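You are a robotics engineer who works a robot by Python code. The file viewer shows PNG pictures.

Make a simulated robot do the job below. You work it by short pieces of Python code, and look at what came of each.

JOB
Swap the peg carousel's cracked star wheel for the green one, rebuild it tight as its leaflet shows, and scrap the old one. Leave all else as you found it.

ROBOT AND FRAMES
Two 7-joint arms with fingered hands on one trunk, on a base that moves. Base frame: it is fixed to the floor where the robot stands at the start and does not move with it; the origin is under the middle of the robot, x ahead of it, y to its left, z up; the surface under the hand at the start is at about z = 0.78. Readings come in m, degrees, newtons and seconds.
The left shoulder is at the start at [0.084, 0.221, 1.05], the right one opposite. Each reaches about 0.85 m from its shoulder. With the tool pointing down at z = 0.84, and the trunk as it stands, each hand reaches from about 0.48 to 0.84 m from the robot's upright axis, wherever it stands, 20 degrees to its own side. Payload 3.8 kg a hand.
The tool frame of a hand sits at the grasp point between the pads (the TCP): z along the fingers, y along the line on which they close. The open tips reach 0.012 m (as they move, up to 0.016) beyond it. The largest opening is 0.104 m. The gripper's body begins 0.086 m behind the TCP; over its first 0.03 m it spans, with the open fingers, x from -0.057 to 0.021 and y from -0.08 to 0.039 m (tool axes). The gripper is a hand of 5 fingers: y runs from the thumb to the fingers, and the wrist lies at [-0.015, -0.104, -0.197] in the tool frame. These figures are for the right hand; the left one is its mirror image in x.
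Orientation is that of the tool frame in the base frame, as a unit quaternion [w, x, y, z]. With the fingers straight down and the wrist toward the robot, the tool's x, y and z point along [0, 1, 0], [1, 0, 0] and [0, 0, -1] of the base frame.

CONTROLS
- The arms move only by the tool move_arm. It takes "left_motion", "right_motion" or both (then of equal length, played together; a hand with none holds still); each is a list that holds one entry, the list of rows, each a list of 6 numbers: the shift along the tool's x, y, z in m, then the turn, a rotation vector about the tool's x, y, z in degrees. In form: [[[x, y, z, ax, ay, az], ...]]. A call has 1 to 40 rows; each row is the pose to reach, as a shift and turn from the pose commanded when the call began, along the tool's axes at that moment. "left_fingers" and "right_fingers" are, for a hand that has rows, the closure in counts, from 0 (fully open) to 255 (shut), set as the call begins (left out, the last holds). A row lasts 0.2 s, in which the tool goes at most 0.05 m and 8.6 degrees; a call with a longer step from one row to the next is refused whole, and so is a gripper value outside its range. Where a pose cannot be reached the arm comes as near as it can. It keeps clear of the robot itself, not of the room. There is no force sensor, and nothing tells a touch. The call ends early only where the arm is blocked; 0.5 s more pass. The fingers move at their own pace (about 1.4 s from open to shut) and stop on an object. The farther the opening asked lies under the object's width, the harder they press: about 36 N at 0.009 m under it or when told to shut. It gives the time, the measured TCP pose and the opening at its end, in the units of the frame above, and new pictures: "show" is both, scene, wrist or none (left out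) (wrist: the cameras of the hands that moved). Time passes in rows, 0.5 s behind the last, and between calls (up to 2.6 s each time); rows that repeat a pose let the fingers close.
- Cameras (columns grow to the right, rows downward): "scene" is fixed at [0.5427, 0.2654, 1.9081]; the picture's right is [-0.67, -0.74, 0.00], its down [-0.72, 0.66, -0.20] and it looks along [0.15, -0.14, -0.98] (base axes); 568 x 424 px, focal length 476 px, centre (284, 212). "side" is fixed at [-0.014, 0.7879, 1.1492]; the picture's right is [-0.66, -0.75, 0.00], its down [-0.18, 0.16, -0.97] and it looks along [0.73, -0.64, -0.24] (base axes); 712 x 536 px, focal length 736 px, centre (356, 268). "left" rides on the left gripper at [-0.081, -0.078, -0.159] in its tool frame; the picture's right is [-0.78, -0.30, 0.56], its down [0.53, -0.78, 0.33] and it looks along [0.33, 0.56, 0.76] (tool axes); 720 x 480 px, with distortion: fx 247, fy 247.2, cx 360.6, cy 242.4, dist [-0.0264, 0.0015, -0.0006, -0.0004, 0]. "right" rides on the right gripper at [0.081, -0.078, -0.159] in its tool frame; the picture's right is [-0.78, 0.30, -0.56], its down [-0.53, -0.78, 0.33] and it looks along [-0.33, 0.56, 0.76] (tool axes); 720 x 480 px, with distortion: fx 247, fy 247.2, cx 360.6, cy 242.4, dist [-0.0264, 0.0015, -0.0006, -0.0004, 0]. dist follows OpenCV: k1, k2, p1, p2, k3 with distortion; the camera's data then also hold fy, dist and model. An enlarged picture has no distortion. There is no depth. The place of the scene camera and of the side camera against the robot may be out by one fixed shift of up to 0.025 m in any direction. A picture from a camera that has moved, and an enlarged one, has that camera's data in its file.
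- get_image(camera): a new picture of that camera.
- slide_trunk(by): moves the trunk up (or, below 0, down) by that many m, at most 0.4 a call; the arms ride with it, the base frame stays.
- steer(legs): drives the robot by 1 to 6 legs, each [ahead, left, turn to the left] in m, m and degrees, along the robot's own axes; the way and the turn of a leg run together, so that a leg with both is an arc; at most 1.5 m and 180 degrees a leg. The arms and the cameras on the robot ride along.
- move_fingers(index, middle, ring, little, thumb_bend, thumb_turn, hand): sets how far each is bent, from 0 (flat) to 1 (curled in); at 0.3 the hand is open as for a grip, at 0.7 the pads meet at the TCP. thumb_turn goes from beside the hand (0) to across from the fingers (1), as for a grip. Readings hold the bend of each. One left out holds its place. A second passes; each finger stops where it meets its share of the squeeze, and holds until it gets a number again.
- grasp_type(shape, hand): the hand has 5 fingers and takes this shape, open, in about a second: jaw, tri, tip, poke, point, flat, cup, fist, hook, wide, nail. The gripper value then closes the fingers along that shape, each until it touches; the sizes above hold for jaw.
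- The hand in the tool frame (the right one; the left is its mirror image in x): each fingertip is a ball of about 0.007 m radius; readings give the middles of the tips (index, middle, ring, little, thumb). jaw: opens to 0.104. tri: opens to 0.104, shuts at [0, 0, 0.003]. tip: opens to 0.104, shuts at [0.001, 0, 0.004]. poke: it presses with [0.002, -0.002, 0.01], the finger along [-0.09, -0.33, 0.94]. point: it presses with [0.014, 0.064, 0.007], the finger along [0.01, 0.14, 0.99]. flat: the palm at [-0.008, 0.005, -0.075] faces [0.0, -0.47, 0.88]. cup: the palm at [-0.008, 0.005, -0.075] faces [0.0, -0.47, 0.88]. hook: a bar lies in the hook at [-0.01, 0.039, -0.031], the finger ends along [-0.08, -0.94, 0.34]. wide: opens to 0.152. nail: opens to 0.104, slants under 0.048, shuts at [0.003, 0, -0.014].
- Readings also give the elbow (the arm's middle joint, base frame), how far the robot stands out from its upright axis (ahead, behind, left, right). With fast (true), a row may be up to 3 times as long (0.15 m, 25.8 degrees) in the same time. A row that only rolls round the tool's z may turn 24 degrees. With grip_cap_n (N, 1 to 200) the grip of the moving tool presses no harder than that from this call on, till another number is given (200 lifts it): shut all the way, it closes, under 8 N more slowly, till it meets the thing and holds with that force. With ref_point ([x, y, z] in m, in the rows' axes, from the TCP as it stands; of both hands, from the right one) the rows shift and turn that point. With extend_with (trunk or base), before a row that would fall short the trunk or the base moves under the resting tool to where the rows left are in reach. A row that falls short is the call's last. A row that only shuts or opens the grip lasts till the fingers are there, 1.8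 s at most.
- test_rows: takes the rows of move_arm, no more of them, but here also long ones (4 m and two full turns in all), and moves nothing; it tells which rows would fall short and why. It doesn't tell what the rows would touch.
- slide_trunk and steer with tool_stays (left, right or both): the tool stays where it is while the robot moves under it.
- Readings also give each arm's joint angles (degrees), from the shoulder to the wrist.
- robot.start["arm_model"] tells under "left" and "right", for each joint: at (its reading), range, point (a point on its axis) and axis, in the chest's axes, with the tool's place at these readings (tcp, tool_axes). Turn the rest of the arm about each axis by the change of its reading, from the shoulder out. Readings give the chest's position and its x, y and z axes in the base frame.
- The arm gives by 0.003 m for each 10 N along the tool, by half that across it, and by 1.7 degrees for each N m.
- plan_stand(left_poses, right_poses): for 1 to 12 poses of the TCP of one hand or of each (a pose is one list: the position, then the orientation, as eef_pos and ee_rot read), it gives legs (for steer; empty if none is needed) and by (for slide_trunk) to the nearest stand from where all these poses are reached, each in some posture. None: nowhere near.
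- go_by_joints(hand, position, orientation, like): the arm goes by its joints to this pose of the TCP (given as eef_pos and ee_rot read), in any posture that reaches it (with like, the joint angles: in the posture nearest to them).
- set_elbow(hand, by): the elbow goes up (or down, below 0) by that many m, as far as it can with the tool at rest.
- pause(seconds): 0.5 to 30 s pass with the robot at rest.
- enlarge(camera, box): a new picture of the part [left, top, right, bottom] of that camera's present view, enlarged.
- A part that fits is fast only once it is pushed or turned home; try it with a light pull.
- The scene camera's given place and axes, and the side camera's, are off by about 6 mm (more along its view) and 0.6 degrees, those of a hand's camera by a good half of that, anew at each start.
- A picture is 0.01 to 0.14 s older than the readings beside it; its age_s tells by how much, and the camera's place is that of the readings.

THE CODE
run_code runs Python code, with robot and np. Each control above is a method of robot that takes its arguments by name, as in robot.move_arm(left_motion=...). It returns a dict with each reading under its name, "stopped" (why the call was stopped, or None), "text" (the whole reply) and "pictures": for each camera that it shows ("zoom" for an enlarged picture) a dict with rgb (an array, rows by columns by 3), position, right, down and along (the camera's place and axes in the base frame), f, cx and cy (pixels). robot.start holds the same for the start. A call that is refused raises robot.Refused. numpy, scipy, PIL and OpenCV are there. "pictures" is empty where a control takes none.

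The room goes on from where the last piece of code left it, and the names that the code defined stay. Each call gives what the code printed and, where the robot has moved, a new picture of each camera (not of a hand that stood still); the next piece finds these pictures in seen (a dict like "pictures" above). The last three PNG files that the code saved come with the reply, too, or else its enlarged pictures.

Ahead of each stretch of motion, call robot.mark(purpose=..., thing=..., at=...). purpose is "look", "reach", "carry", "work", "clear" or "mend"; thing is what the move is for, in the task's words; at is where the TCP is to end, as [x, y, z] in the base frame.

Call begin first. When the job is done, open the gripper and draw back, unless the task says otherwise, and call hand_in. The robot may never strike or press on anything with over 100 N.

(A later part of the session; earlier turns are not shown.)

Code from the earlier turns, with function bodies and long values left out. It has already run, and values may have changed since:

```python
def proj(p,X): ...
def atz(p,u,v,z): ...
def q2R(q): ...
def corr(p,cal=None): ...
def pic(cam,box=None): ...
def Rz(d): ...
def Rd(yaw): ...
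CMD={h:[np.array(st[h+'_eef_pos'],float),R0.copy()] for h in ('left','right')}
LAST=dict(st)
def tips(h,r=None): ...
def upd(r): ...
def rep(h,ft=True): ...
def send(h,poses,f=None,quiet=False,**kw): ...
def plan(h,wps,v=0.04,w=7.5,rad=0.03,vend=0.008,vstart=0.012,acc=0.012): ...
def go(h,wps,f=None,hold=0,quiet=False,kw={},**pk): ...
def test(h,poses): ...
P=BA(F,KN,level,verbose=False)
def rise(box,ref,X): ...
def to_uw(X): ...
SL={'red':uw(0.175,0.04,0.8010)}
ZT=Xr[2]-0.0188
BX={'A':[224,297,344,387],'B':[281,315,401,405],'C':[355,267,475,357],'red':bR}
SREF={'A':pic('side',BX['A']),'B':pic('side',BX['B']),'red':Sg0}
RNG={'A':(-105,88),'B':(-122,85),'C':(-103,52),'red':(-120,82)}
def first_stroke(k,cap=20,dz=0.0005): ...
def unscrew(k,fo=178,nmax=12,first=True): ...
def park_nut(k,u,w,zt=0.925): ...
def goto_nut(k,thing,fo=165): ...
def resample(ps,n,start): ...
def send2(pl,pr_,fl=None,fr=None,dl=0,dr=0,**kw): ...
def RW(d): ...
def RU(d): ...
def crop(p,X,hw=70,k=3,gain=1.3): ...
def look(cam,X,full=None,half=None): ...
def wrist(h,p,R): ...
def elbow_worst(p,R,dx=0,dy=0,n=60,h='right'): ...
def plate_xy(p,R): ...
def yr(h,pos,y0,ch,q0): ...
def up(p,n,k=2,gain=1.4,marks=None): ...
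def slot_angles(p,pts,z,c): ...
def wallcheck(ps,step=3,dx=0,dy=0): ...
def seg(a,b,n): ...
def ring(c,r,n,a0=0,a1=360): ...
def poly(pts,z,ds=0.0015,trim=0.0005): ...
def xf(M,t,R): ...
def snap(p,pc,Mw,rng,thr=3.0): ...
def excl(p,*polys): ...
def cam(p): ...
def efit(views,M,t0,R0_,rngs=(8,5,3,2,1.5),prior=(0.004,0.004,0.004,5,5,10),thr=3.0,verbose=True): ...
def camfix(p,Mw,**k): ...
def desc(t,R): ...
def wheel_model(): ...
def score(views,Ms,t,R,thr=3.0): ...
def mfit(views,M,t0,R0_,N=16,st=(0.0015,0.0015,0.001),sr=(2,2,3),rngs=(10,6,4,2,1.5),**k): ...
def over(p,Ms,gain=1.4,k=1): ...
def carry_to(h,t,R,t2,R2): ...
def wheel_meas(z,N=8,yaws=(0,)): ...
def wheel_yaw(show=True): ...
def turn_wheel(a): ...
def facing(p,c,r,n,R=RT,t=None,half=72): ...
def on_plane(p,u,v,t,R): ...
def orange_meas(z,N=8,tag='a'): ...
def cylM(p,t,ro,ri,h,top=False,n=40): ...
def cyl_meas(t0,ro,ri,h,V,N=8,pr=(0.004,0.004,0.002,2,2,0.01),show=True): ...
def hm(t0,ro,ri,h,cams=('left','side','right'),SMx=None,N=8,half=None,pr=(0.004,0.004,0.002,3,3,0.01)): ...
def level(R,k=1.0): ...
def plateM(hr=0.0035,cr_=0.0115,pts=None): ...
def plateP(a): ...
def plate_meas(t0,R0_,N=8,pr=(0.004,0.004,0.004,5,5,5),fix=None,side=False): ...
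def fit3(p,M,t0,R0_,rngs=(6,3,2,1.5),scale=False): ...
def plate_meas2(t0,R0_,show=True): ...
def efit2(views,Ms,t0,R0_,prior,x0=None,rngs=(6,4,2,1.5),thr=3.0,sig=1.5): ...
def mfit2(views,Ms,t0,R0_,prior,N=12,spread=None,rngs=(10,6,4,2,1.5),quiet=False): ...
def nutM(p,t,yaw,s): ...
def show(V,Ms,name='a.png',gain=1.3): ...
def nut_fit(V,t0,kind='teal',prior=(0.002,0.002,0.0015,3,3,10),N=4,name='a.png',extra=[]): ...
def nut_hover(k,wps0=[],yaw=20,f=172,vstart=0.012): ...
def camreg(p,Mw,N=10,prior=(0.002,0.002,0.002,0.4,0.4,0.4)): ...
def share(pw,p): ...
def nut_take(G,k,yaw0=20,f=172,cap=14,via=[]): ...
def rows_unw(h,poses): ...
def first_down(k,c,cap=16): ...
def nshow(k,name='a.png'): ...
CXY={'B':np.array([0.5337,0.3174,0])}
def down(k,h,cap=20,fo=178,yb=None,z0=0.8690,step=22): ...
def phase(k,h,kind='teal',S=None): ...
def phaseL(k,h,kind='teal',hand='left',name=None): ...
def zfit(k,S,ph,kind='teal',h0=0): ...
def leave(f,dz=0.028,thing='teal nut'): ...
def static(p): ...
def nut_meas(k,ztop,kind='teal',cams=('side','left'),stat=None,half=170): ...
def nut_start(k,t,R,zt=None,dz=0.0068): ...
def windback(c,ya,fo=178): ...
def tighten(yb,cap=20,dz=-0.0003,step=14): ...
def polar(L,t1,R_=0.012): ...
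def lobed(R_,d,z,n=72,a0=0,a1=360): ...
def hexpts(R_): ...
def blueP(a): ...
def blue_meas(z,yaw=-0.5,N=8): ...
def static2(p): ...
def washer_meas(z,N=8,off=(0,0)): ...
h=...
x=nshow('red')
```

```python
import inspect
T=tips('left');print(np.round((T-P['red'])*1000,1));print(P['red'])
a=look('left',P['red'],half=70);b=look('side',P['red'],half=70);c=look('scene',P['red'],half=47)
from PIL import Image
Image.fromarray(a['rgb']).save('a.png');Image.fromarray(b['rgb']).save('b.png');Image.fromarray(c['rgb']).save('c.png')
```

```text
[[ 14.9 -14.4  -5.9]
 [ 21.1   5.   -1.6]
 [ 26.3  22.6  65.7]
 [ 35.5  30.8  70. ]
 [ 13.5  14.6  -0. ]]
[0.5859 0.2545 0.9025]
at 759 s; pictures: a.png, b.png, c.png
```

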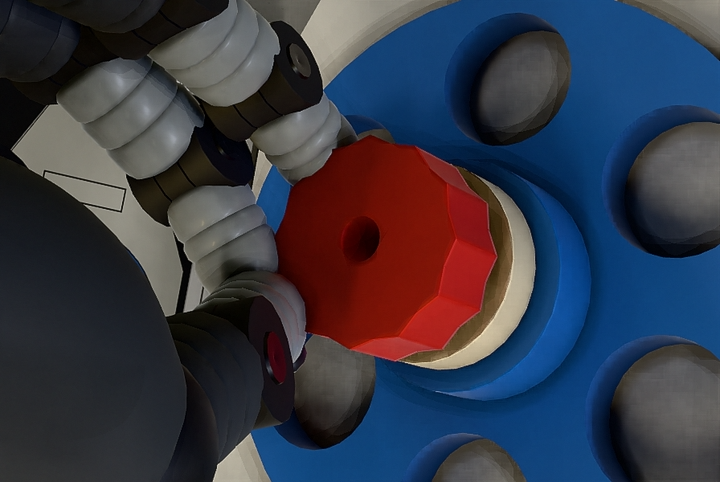

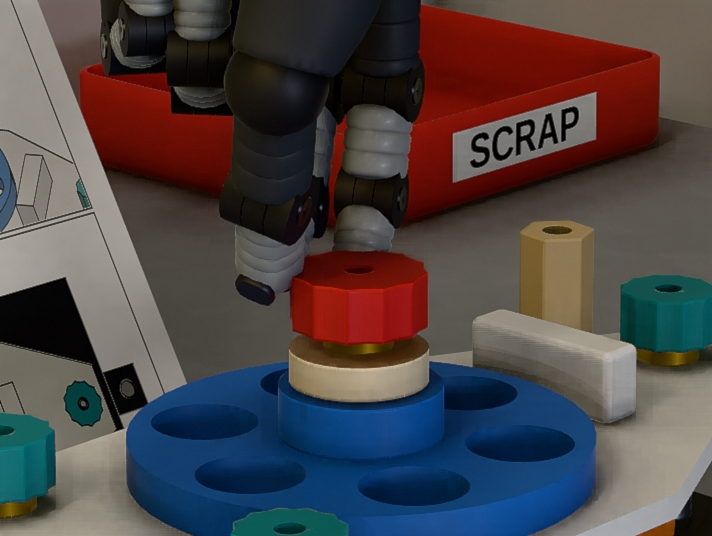

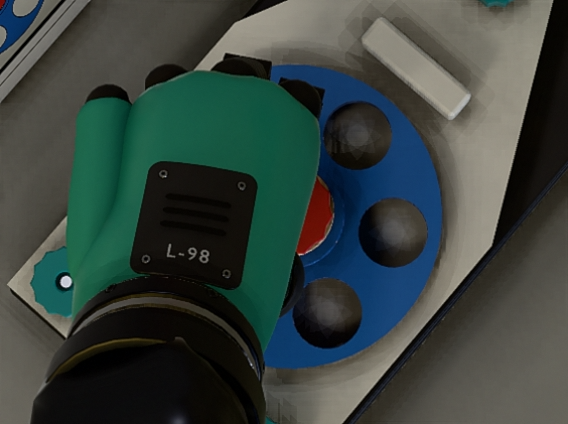

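```python
p0,Rc=CMD['left']
robot.mark(purpose='clear',thing='red nut',at=[0.600,0.260,0.945])
ps=[(np.array([0.5975,0.2585,0.9012]),Rc),(np.array([0.600,0.2595,0.904]),Rc),(np.array([0.601,0.260,0.914]),Rc),(np.array([0.601,0.260,0.930]),Rc),(np.array([0.600,0.260,0.945]),Rc)]
r=send('left',ps,195)
print(rise(BX['red'],SREF['red'],P['red'])[:3])
print(phaseL('red',0,'red',name='a.png'))
print(robot.start['left_eef_pos'],robot.start['left_ee_rot'],robot.start['right_eef_pos'],robot.start['right_ee_rot'])
```

```text
left t 760.1 stop None pos [0.6004 0.2598 0.9445] yaw -52.1 err mm [ 0.4 -0.2 -0.5] rot err [ 0.1  0.  -0.1] gap 0.0241
   tips [[-9.0, 18.8, 3.4], [8.7, 19.0, 4.2], [24.5, -7.5, -54.7], [35.5, -7.6, -61.9], [-0.1, -21.2, 3.1]] bend [0.61, 0.61, 0.95, 0.96, 0.61, 1.0] q [-47.0, 120.3, 67.2, 87.6, 121.7, -59.8, -31.4]
(np.float64(0.01), np.float64(0.1), 0.95)
(np.float64(10.1), [(90, 10.1), (89, 10.1), (89, 10.1), (85, 10.0)])
[0.384, 0.3757, 1.0682] [0.0, 0.707, 0.707, 0.0] [0.5942, -0.0644, 1.0123] [0.0, 0.707, 0.707, 0.001]
at 760 s; pictures: scene, left, side, a.png
```

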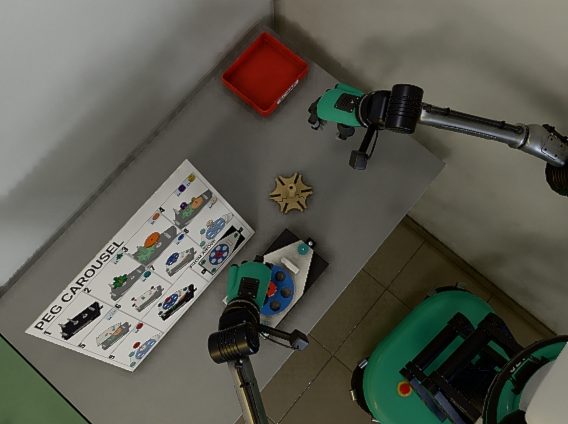

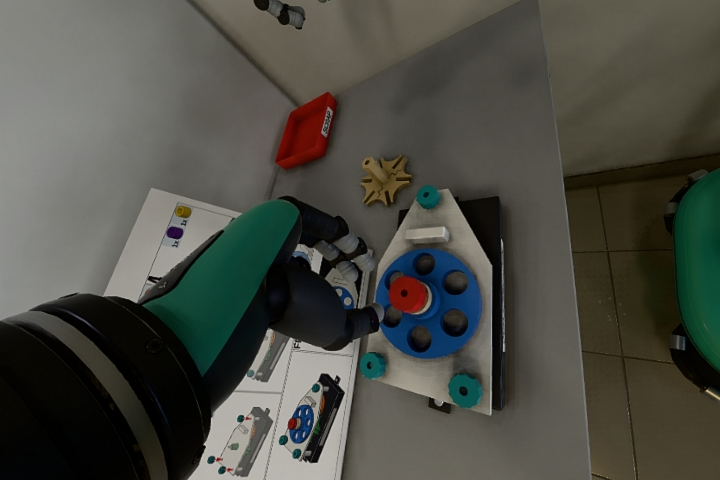

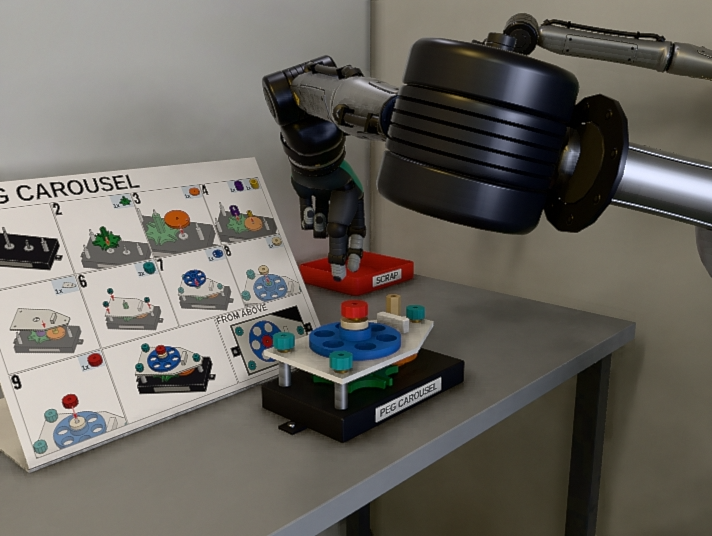

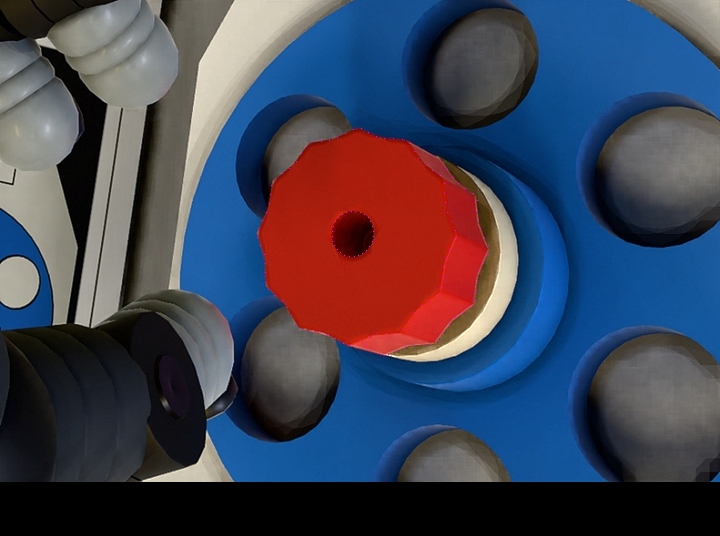

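```python
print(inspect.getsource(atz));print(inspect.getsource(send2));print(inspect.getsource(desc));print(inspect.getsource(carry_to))
S=pic('scene')
for uv in [(445,165),(350,270),(270,365),(315,62),(275,27)]:
    X=atz(corr(S),uv,ZT) ;print(uv,np.round(X,3),np.round(to_uw(X),3))
print(SL['old'])
print(LAST['text'])
a=look('scene',[0.724,0.059,0.80],half=47);b=look('scene',[0.99,-0.10,0.80],half=60)
Image.fromarray(a['rgb']).save('a.png');Image.fromarray(b['rgb']).save('b.png')
```

```text
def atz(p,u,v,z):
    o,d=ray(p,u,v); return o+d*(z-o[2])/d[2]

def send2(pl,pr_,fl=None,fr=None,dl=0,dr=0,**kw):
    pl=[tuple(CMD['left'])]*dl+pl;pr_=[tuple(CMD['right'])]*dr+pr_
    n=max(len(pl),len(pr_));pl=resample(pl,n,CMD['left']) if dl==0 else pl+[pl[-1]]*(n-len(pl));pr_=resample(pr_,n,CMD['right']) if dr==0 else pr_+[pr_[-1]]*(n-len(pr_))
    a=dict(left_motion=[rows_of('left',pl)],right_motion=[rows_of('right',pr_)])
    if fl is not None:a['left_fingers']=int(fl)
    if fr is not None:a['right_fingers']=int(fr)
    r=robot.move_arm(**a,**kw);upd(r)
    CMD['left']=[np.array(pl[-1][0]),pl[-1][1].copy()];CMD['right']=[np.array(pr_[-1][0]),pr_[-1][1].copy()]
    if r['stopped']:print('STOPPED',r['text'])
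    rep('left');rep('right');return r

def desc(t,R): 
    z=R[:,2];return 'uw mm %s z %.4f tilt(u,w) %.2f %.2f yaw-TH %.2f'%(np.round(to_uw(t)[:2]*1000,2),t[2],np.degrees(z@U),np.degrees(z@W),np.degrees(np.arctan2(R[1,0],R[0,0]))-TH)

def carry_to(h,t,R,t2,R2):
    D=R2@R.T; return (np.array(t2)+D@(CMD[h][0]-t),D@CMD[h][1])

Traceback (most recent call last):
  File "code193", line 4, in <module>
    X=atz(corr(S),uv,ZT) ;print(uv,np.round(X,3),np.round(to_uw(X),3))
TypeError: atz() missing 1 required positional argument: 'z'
at 760 s; pictures: none, as the robot has not moved
```

```python
S=pic('scene')
for uv in [(445,165),(350,270),(270,365),(315,62),(275,27)]:
    X=atz(corr(S),*uv,ZT) ;print(uv,np.round(X,3),np.round(to_uw(X),3))
for uv in [(351,385),(400,325),(450,287)]:
    for z in (0.1,0.3):
        X=atz(corr(S),*uv,z) ;print('base',uv,np.round(X,3))
print(SL['old'])
print(LAST['text'])
a=look('scene',[0.724,0.059,0.80],half=47);b=look('scene',[0.99,-0.10,0.80],half=60)
Image.fromarray(a['rgb']).save('a.png');Image.fromarray(b['rgb']).save('b.png')
c=pic('scene',[300,212,568,424]);Image.fromarray(c['rgb']).save('c.png')
```

```text
(445, 165) [ 0.52  -0.27   0.781] [-0.513 -0.127  0.781]
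(350, 270) [0.494 0.083 0.781] [-0.16  -0.111  0.781]
(270, 365) [0.463 0.366 0.781] [ 0.126 -0.109  0.781]
(315, 62) [ 0.939 -0.225  0.781] [-0.518  0.295  0.781]
(275, 27) [ 1.084 -0.217  0.781] [-0.526  0.439  0.781]
base (351, 385) [0.173 0.263 0.1  ]
base (351, 385) [0.213 0.263 0.3  ]
base (400, 325) [ 0.201 -0.018  0.1  ]
base (400, 325) [0.238 0.013 0.3  ]
base (450, 287) [ 0.172 -0.255  0.1  ]
base (450, 287) [ 0.211 -0.198  0.3  ]
[0.7247 0.0594 0.8355]
time_s: 760.1
left_eef_pos: [0.6004, 0.2598, 0.9445]
left_ee_rot: [-0.001, 0.946, 0.325, 0.0]
left_finger_gap: 0.0241
left_shape: tri
left_bend: [0.61, 0.61, 0.95, 0.96, 0.61, 1.0]
left_fingertips: [[-0.009, 0.0188, 0.0034], [0.0087, 0.019, 0.0042], [0.0245, -0.0075, -0.0547], [0.0355, -0.0076, -0.0619], [-0.0001, -0.0212, 0.0031]]
left_joint angles: [-47.0, 120.3, 67.2, 87.6, 121.7, -59.8, -31.4]
left_elbow: [0.2387, 0.4643, 1.1221]
right_eef_pos: [0.7265, -0.0474, 1.0141]
right_ee_rot: [0.001, 0.608, 0.794, -0.001]
right_finger_gap: 0.0242
right_shape: tri
right_bend: [0.61, 0.61, 0.95, 0.96, 0.61, 1.0]
right_fingertips: [[0.009, 0.0193, 0.0038], [-0.0093, 0.0189, 0.0042], [-0.0248, -0.0062, -0.0547], [-0.0359, -0.0085, -0.0621], [0.0007, -0.0206, 0.0031]]
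right_joint angles: [126.2, 14.5, -100.3, 52.1, 94.6, -64.9, 24.3]
right_elbow: [0.356, -0.2597, 1.1524]
left joints allow a turn about the tool's z of: [60.0, -140.0]
trunk travel left (down, up): [-0.141, 0.315]
robot x, y, heading: [-0.0009, 0.0035, -0.2]
stands out: [0.786, 0.32, 0.53, 0.339]
chest position: [0.0451, 0.0051, 1.0616]
chest axes: [[0.9663, 0.0008, -0.2574], [-0.0008, 1.0, 0.0], [0.2574, 0.0002, 0.9663]]
at 760 s; pictures: a.png, b.png, c.png
```

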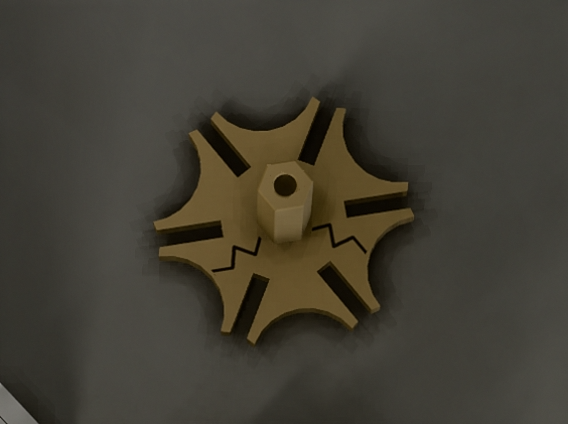

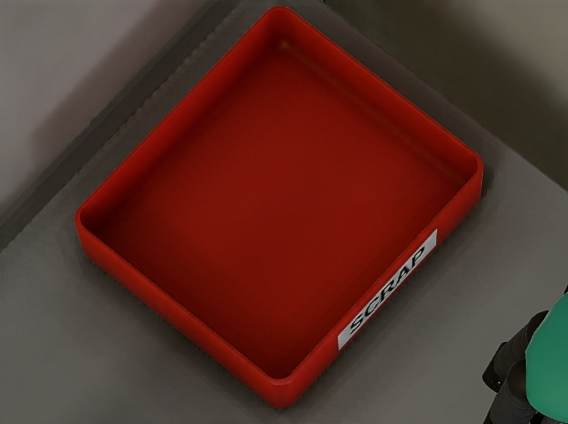

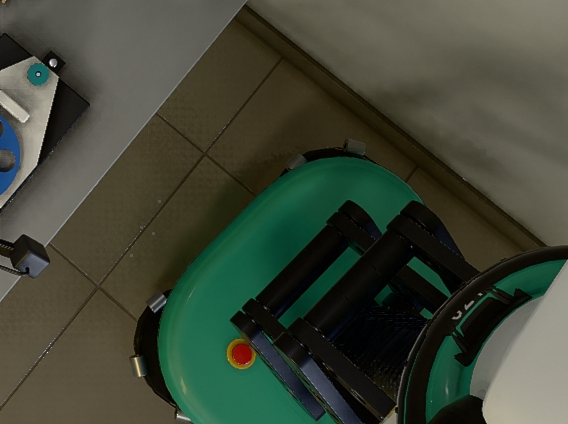

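```python
from scipy.spatial.transform import Rotation as Rot
def quat(R):
    q=Rot.from_matrix(R).as_quat();return [float(q[3]),float(q[0]),float(q[1]),float(q[2])]
for uv in [(409.5,373),(466,316)]:
    for z in (0.45,0.6,0.75): print('knee',uv,np.round(atz(corr(S),*uv,z),3))
# tray corners (rim)
for uv in [(280,7),(483,168),(283,388),(76,217)]:
    print(np.round(atz(corr(b),*uv,0.816),4))
print('hub',np.round(atz(corr(a),285,184,0.842),4))
for yaw in (-20,0,17,37):
    r=robot.plan_stand(right_poses=[[0.7247,0.0594,0.8355]+quat(Rd(37)),[0.98,-0.095,0.84]+quat(Rd(yaw)),[0.98,-0.095,0.90]+quat(Rd(yaw))])
    print(yaw,r['text'])
for dx,dy in [(0.1,0.12),(0.13,0.12),(0.15,0.1),(0.15,0.15),(0.17,0.12),(0.19,0.12)]:
    print(dx,dy,[elbow_worst(p,Rd(y),dx,dy) for p,y in [([0.7247,0.0594,0.8355],37),([0.7247,0.0594,0.8355],-23),([0.985,-0.10,0.84],0),([0.985,-0.10,0.84],-23),([0.985,-0.10,0.89],-10)]])
```

```text
knee (409.5, 373) [0.15  0.113 0.45 ]
knee (409.5, 373) [0.189 0.128 0.6  ]
knee (409.5, 373) [0.228 0.143 0.75 ]
knee (466, 316) [ 0.15  -0.128  0.45 ]
knee (466, 316) [ 0.189 -0.088  0.6  ]
knee (466, 316) [ 0.228 -0.049  0.75 ]
[ 1.0729 -0.1739  0.816 ]
[ 0.9302 -0.1894  0.816 ]
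[ 0.9101 -0.0282  0.816 ]
[ 1.0551 -0.0127  0.816 ]
hub [0.7247 0.0594 0.842 ]
-20 legs: [[0.3, 0.075, 0.0]]
by: 0.0
0 legs: [[0.3, 0.075, 0.0]]
by: 0.0
17 legs: [[0.3, 0.075, 0.0]]
by: 0.0
37 legs: [[0.3, 0.0, 0.0], [0.0, 0.0, 15.0]]
by: 0.0
0.1 0.12 [array([-0.491, -0.222, -0.276]), array([-0.435, -0.212, -0.171]), None, None, None]
0.13 0.12 [array([-0.509, -0.222, -0.276]), array([-0.451, -0.212, -0.171]), None, None, None]
0.15 0.1 [array([-0.528, -0.245, -0.276]), array([-0.464, -0.231, -0.171]), None, None, None]
0.15 0.15 [array([-0.505, -0.201, -0.276]), array([-0.453, -0.184, -0.171]), None, None, None]
0.17 0.12 [array([-0.529, -0.222, -0.276]), array([-0.468, -0.343, -0.171]), None, None, None]
0.19 0.12 [array([-0.539, -0.229, -0.276]), array([-0.476, -0.34 , -0.171]), array([-0.422, -0.286, -0.401]), array([-0.397, -0.272, -0.36 ]), array([-0.414, -0.276, -0.383])]
at 760 s; pictures: scene, side
```

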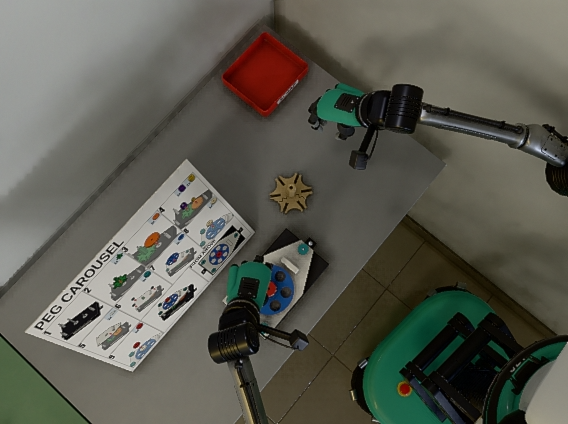

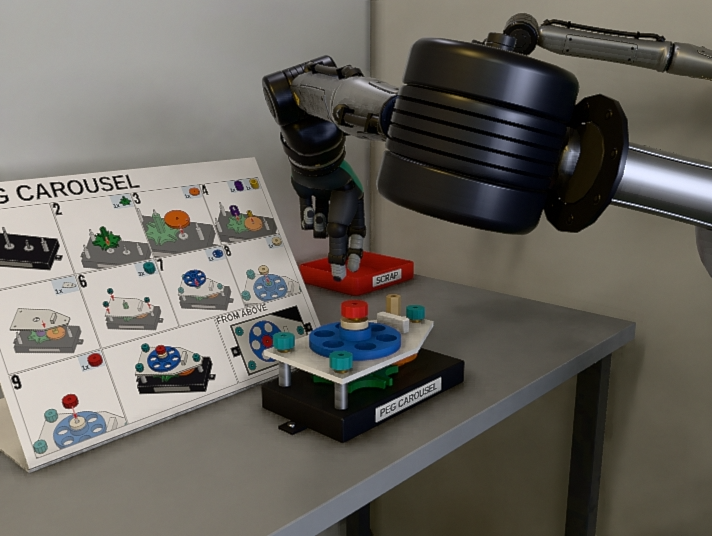

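```python
HUB=np.array([0.7247,0.0594,0.8355])
for dy in (0.11,0.13,0.15):
    print(dy,[elbow_worst(p,Rd(y),0,dy) for p,y in [(HUB+[0,0,0.18],15),(HUB+[0,0,0.1],30),(HUB+[0,0,0.04],37),(HUB,37),(HUB,-23),([0.75,-0.03,0.88],20),([0.78,-0.10,0.88],0),([0.78,-0.10,0.838],0)]])
psL=plan('left',[([0.57,0.28,0.99],-45),([0.40,0.376,1.065],0)],v=0.045,rad=0.06)
print(len(psL));test('left',psL)
```

```text
0.11 [array([-0.383, -0.234, -0.24 ]), array([-0.405, -0.234, -0.265]), array([-0.408, -0.234, -0.276]), array([-0.409, -0.234, -0.276]), array([-0.359, -0.222, -0.171]), array([-0.438, -0.243, -0.34 ]), array([-0.431, -0.252, -0.377]), array([-0.431, -0.251, -0.377])]
0.13 [array([-0.378, -0.215, -0.24 ]), array([-0.398, -0.216, -0.265]), array([-0.401, -0.216, -0.276]), array([-0.401, -0.215, -0.276]), array([-0.356, -0.204, -0.171]), array([-0.428, -0.226, -0.34 ]), array([-0.419, -0.235, -0.377]), array([-0.419, -0.234, -0.377])]
0.15 [array([-0.371, -0.197, -0.24 ]), array([-0.391, -0.198, -0.265]), array([-0.393, -0.198, -0.276]), array([-0.393, -0.197, -0.276]), array([-0.352, -0.185, -0.171]), array([-0.417, -0.207, -0.34 ]), array([-0.406, -0.224, -0.377]), array([-0.406, -0.223, -0.377])]
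10
every row is in reach
left fingertips at the last pose, as now bent (base frame): [[0.42, 0.367, 1.061], [0.42, 0.385, 1.061], [0.394, 0.401, 1.12], [0.393, 0.412, 1.127], [0.38, 0.376, 1.062]]
at 760 s; pictures: scene, side
```

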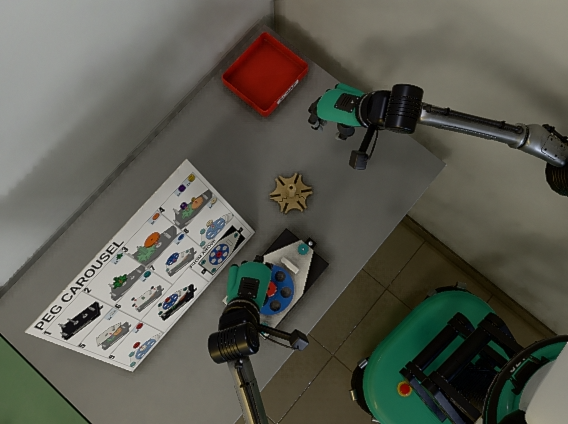

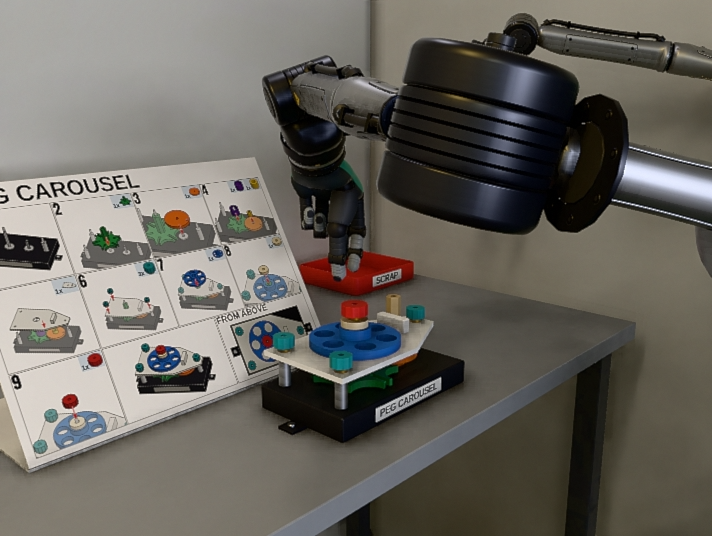

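```python
robot.mark(purpose='clear',thing='red nut',at=[0.40,0.376,1.065])
r=send('left',psL,0)
def resync():
    for h in ('left','right'):
        CMD[h]=[np.array(LAST[h+'_eef_pos'],float),q2R(LAST[h+'_ee_rot'])]
def drive(legs):
    x0,y0,h0=LAST['robot x, y, heading']
    r=robot.steer(legs=legs);upd(r)
    x1,y1,h1=LAST['robot x, y, heading'];D=Rz(h1-h0)
    for h in ('left','right'):
        CMD[h]=[D@(CMD[h][0]-[x0,y0,0])+[x1,y1,0],D@CMD[h][1]]
    print(r['stopped'],LAST['robot x, y, heading']);rep('left');rep('right');return r
if not r['stopped']:
    robot.mark(purpose='reach',thing='cracked star wheel',at=[0.7267,0.06,1.015])
    r=drive([[0,0.107,0]])
    print(LAST['right_elbow'],to_uw(LAST['right_elbow']))
```

```text
left t 762.6 stop None pos [0.4002 0.3774 1.0653] yaw -0.0 err mm [0.2 1.4 0.3] rot err [ 0.3 -0.2  0. ] gap 0.1031
   tips [[-9.4, 56.6, 3.8], [9.1, 58.6, 4.0], [24.5, -7.5, -54.7], [35.5, -7.6, -61.9], [-0.2, -59.5, 2.1]] bend [0.31, 0.3, 0.95, 0.96, 0.3, 0.97] q [-12.0, 83.1, 72.7, 124.7, 92.2, -98.8, 28.3]
None [-0.003, 0.1112, 0.3]
left t 764.2 stop None pos [0.4003 0.4844 1.0646] yaw 0.0 err mm [ 5.7 -2.8 -0.4] rot err [ 0.3  0.  -0.5] gap 0.1031
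   tips [[-9.4, 56.6, 3.8], [9.1, 58.6, 4.0], [24.5, -7.5, -54.7], [35.5, -7.6, -61.9], [-0.2, -59.5, 2.1]] bend [0.31, 0.3, 0.95, 0.96, 0.3, 0.97] q [-12.0, 83.3, 72.7, 124.6, 92.3, -98.8, 28.2]
right t 764.2 stop None pos [0.7249 0.0619 1.0154] yaw 15.1 err mm [-0.1 -5.   0.5] rot err [-0.3  0.  -0.4] gap 0.0242
   tips [[9.0, 19.3, 3.8], [-9.3, 18.9, 4.2], [-24.8, -6.2, -54.7], [-35.9, -8.5, -62.1], [0.7, -20.6, 3.1]] bend [0.61, 0.61, 0.95, 0.96, 0.61, 1.0] q [126.3, 14.5, -100.3, 52.1, 94.6, -64.9, 24.3]
[0.3575, -0.1524, 1.1515] [-0.3773 -0.2745  1.1515]
at 764 s; pictures: scene, right, left, side
```

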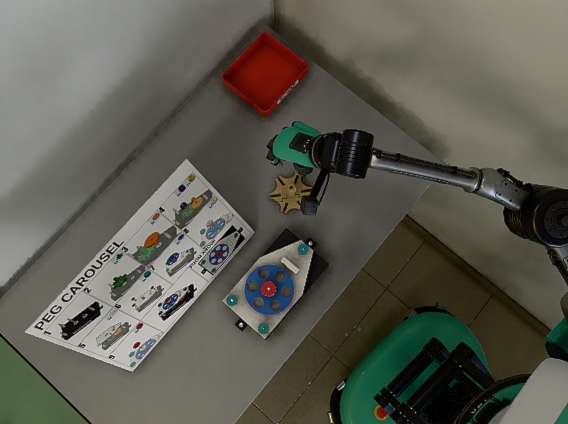

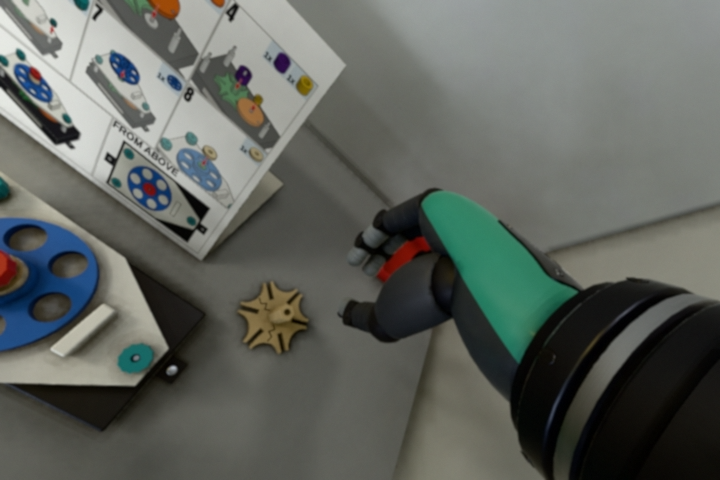

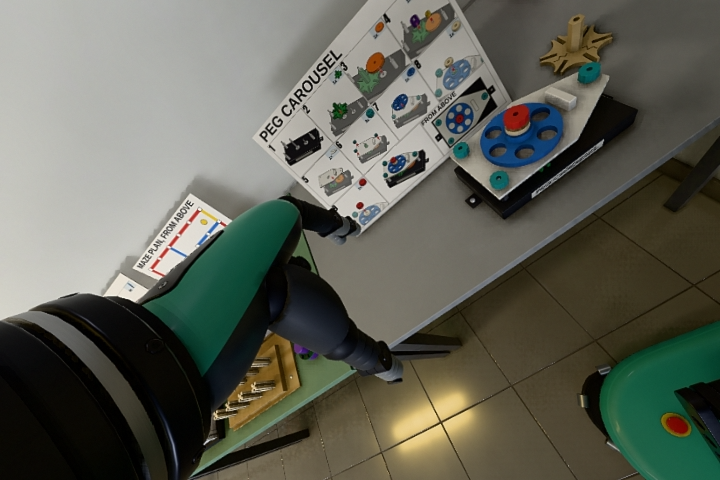

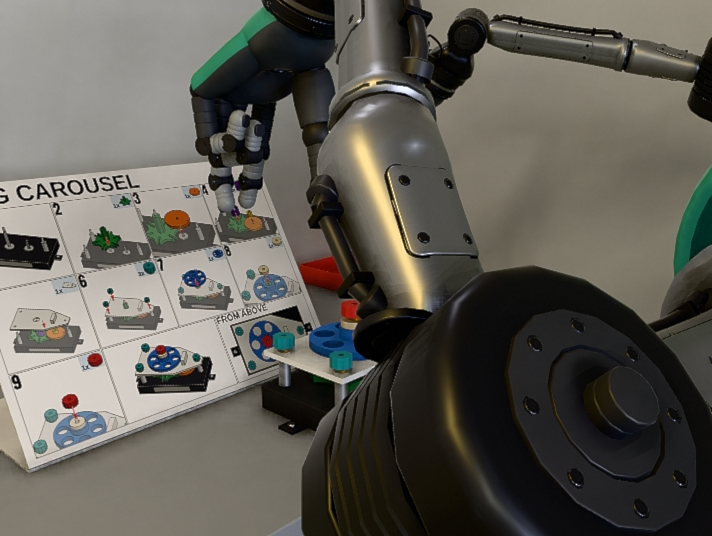

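```python
resync();print('left elbow',LAST['left_elbow'],LAST['stands out'])
robot.mark(purpose='reach',thing='cracked star wheel',at=[0.7247,0.0594,0.8355])
r=go('right',[(HUB+[0,0,0.07],37),(HUB+[0,0,0.032],37)],f=135,v=0.04)
L=look('right',[0.7247,0.0594,0.825],half=90)
print('hub top px',proj(corr(L),np.array([0.7247,0.0594,0.842])))
Image.fromarray(L['rgb']).save('a.png')
print(np.round(tips('right'),4))
```

```text
left elbow [0.0883, 0.6263, 1.042] [0.786, 0.319, 0.581, 0.338]
right t 766.1 stop None pos [0.7262 0.0589 0.8667] yaw 37.2 err mm [ 1.5 -0.5 -0.8] rot err [0.2 0.1 0.2] gap 0.0468
   tips [[8.3, 31.2, 4.1], [-7.4, 30.9, 5.0], [-24.8, -6.2, -54.7], [-35.9, -8.5, -62.1], [0.4, -32.7, 2.9]] bend [0.52, 0.51, 0.95, 0.96, 0.52, 1.0] q [109.7, 20.2, -96.6, 55.8, 98.0, -51.4, -2.3]
hub top px [397.2401 227.1158]
[[0.746  0.0844 0.8627]
 [0.7553 0.0717 0.8617]
 [0.7363 0.0352 0.9213]
 [0.7412 0.025  0.9287]
 [0.6999 0.0395 0.8638]]
at 766 s; pictures: scene, right, side, a.png
```

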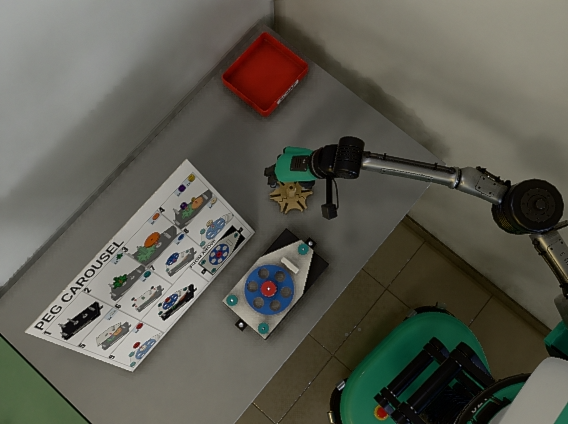

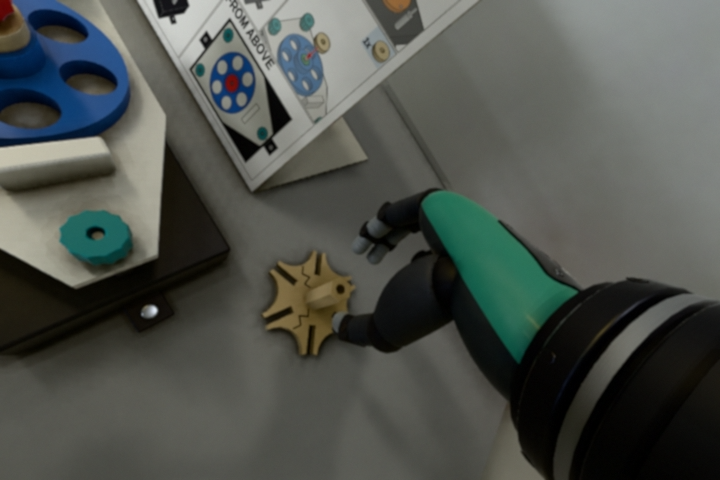

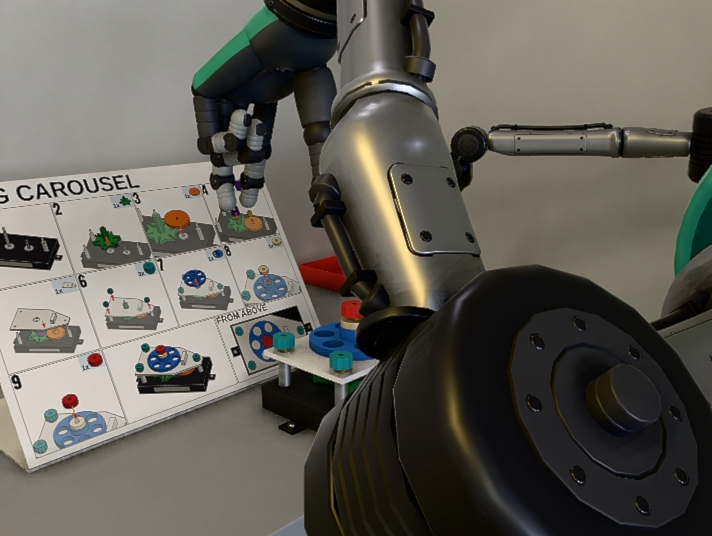

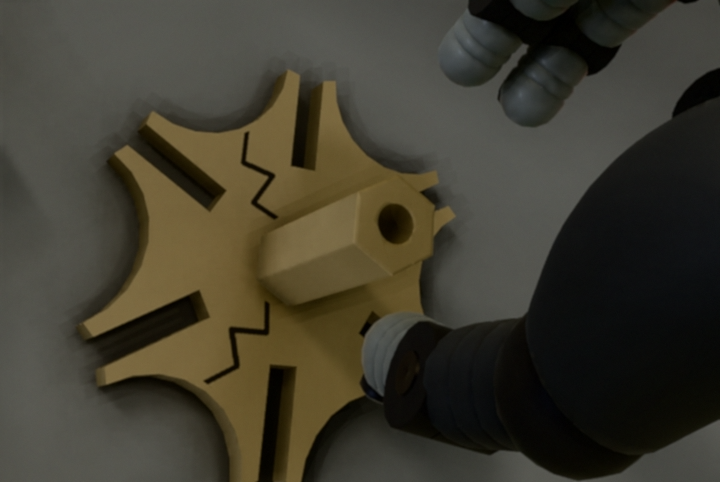

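```python
G=HUB+[-0.0012,0.0005,-0.001]
r=go('right',[(G,37)],f=135,v=0.016,vstart=0.01,vend=0.005)
p0,Rc=CMD['right']
r=send('right',[(p0,Rc)],255,grip_cap_n=16)
L=look('right',[0.7247,0.0594,0.82],half=90);Image.fromarray(L['rgb']).save('a.png')
ps=plan('right',[(G+[0,0,0.05],35),([0.787,-0.100,0.89],0)],v=0.035,rad=0.03,vstart=0.008)
print(len(ps));test('right',ps+[(np.array([0.787,-0.100,0.836]),Rd(0))])
```

```text
right t 767.3 stop None pos [0.7245 0.0585 0.8338] yaw 37.2 err mm [ 1.  -1.4 -0.7] rot err [0.2 0.1 0.2] gap 0.0468
   tips [[8.3, 31.2, 4.1], [-7.4, 30.9, 5.0], [-24.8, -6.2, -54.7], [-35.9, -8.5, -62.1], [0.4, -32.7, 2.9]] bend [0.52, 0.51, 0.95, 0.96, 0.52, 1.0] q [106.6, 20.5, -97.0, 56.6, 95.9, -48.5, -1.7]
right t 769.2 stop None pos [0.7245 0.0584 0.8336] yaw 37.2 err mm [ 1.  -1.5 -0.9] rot err [0.2 0.1 0.2] gap 0.0147
   tips [[8.5, 12.0, 4.9], [-9.2, 13.7, 3.1], [-26.0, -6.9, -56.2], [-36.6, -8.2, -62.1], [-0.4, -15.2, 3.4]] bend [0.66, 0.65, 0.96, 0.96, 0.64, 1.0] q [106.6, 20.6, -97.0, 56.6, 96.0, -48.5, -1.7]
8
every row is in reach
right fingertips at the last pose, as now bent (base frame): [[0.8, -0.092, 0.831], [0.802, -0.11, 0.832], [0.781, -0.126, 0.892], [0.78, -0.137, 0.897], [0.773, -0.101, 0.832]]
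at 769 s; pictures: scene, right, side, a.png
```

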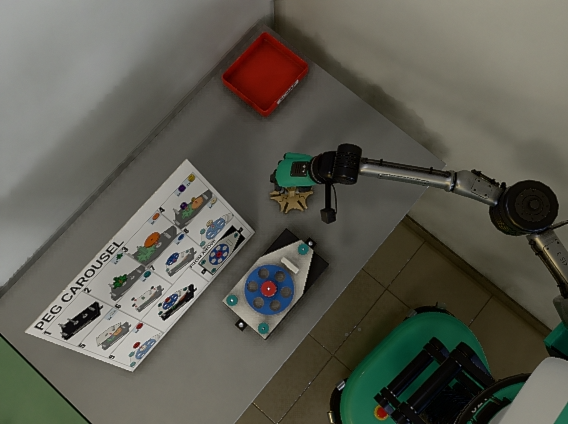

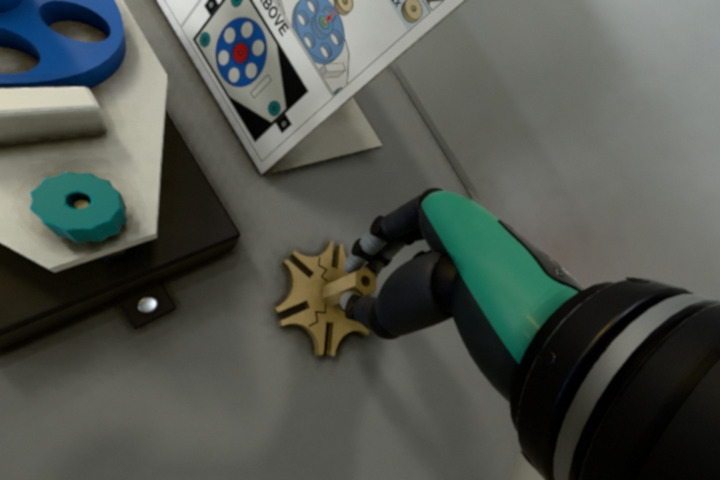

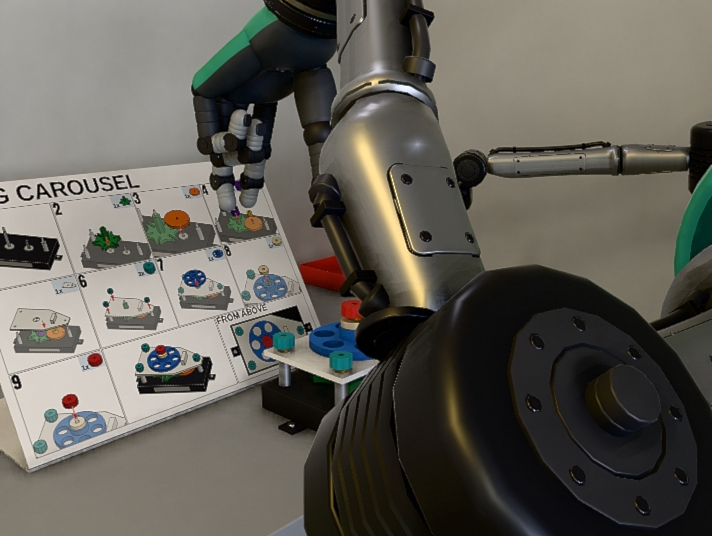

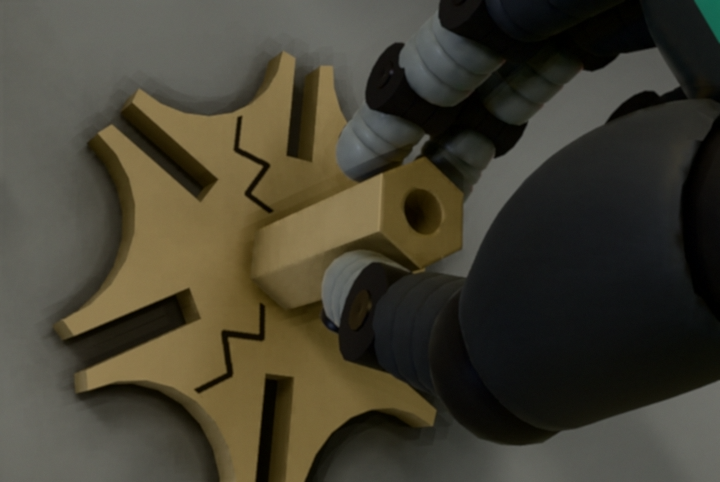

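```python
for x in (0.80,0.81,0.82):
    print(x);test('right',[(np.array([x,-0.100,0.895]),Rd(0)),(np.array([x,-0.100,0.834]),Rd(0))])
robot.mark(purpose='carry',thing='cracked star wheel',at=[0.988,-0.101,0.837])
r=go('right',[(G+[0,0,0.055],35),([0.79,-0.100,0.897],0)],v=0.035,rad=0.03,vstart=0.008)
print(LAST['right_elbow'],to_uw(LAST['right_elbow']),LAST['left_elbow'],LAST['chest position'])
L=look('right',np.array(LAST['right_eef_pos'])-[0,0,0.014],half=90);Image.fromarray(L['rgb']).save('a.png')
```

```text
0.8
every row is in reach
right fingertips at the last pose, as now bent (base frame): [[0.813, -0.092, 0.829], [0.815, -0.11, 0.83], [0.794, -0.126, 0.89], [0.793, -0.137, 0.895], [0.786, -0.101, 0.83]]
0.81
every row is in reach
right fingertips at the last pose, as now bent (base frame): [[0.823, -0.092, 0.829], [0.825, -0.11, 0.83], [0.804, -0.126, 0.89], [0.803, -0.137, 0.895], [0.796, -0.101, 0.83]]
0.82
right hand would fall short: row 1, 2 (row 1: the arm is stretched; short by 0.025 m and 5.0 degrees; the last pose is in reach with the trunk moved by -0.05 m; with extend_with the robot looks for a place from which the rows are in reach)
right fingertips at the last pose, as now bent (base frame): [[0.833, -0.092, 0.829], [0.835, -0.11, 0.83], [0.814, -0.126, 0.89], [0.813, -0.137, 0.895], [0.806, -0.101, 0.83]]
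right t 771.6 stop None pos [ 0.7913 -0.1015  0.8953] yaw -0.2 err mm [ 1.3 -1.5 -1.7] rot err [-0.  -0.2 -0.2] gap 0.0141
   tips [[9.1, 11.1, 2.7], [-8.4, 13.4, 4.3], [-25.1, -3.8, -66.0], [-37.3, -6.4, -70.7], [-0.2, -14.6, 2.4]] bend [0.67, 0.65, 1.0, 1.0, 0.64, 1.0] q [112.7, 20.8, -101.3, 38.7, 88.6, -55.3, 21.3]
[0.3636, -0.1856, 1.0843] [-0.411  -0.2723  1.0843] [0.0865, 0.6269, 1.0412] [0.0446, 0.1115, 1.062]
at 772 s; pictures: scene, right, side, a.png
```

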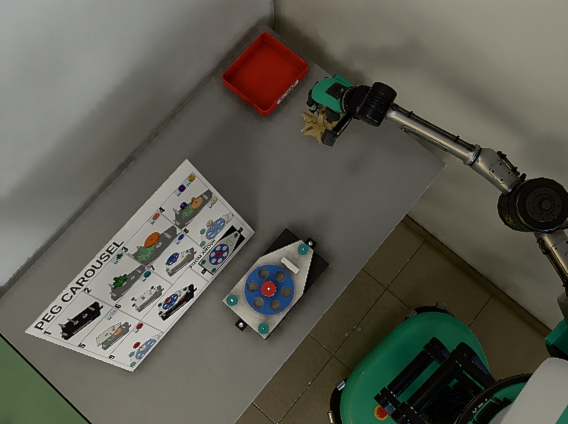

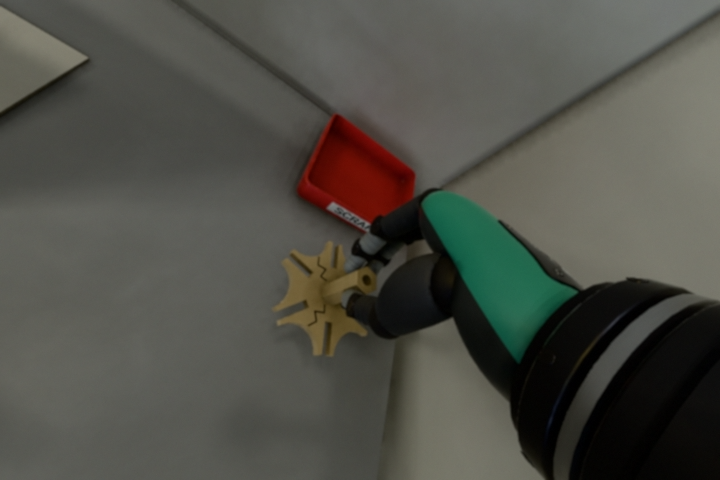

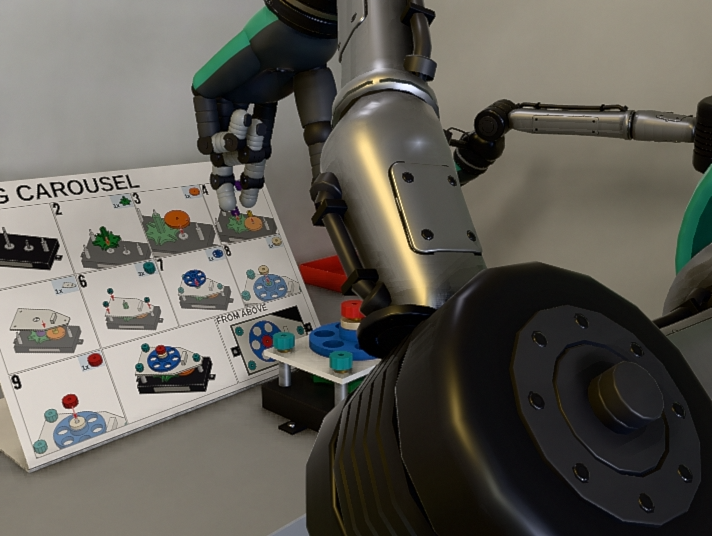

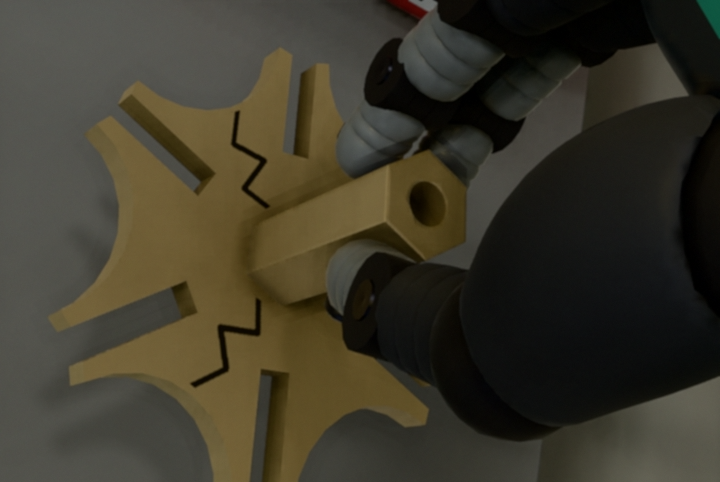

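```python
r=drive([[0.19,0,0]]);print(r['text'][:200])
L=look('right',np.array(LAST['right_eef_pos'])-[0,0,0.06],half=150);Image.fromarray(L['rgb']).save('a.png')
b=look('scene',[0.99,-0.10,0.82],half=70);Image.fromarray(b['rgb']).save('b.png')
```

```text
None [0.1886, 0.1126, 0.0]
left t 774.0 stop None pos [0.5901 0.483  1.0645] yaw -0.2 err mm [-3.8 -1.1 -0.1] rot err [ 0.2 -0.2  0.1] gap 0.1031
   tips [[-9.4, 56.6, 3.8], [9.1, 58.6, 4.0], [24.5, -7.5, -54.7], [35.5, -7.6, -61.9], [-0.2, -59.5, 2.1]] bend [0.31, 0.3, 0.95, 0.96, 0.3, 0.97] q [-12.1, 83.2, 72.6, 124.7, 92.2, -98.7, 28.2]
right t 774.0 stop None pos [ 0.9799 -0.101   0.8966] yaw -0.2 err mm [-0.6  1.3 -0.4] rot err [-0.  -0.2  0.1] gap 0.0125
   tips [[9.4, 11.3, 3.6], [-8.7, 13.3, 3.8], [-25.1, -3.8, -66.0], [-37.3, -6.4, -70.7], [0.2, -14.5, 3.3]] bend [0.67, 0.65, 1.0, 1.0, 0.65, 1.0] q [112.7, 20.7, -101.3, 38.6, 88.6, -55.3, 21.1]
time_s: 774.0
left_eef_pos: [0.5901, 0.483, 1.0645]
left_ee_rot: [-0.002, 0.708, 0.706, 0.004]
left_finger_gap: 0.1031
left_shape: tri
left_bend: [0.31, 0.3, 0.95, 0.96, 0.3, 0.97]
left_fingertips: [[
at 774 s; pictures: scene, right, left, side, a.png, b.png
```

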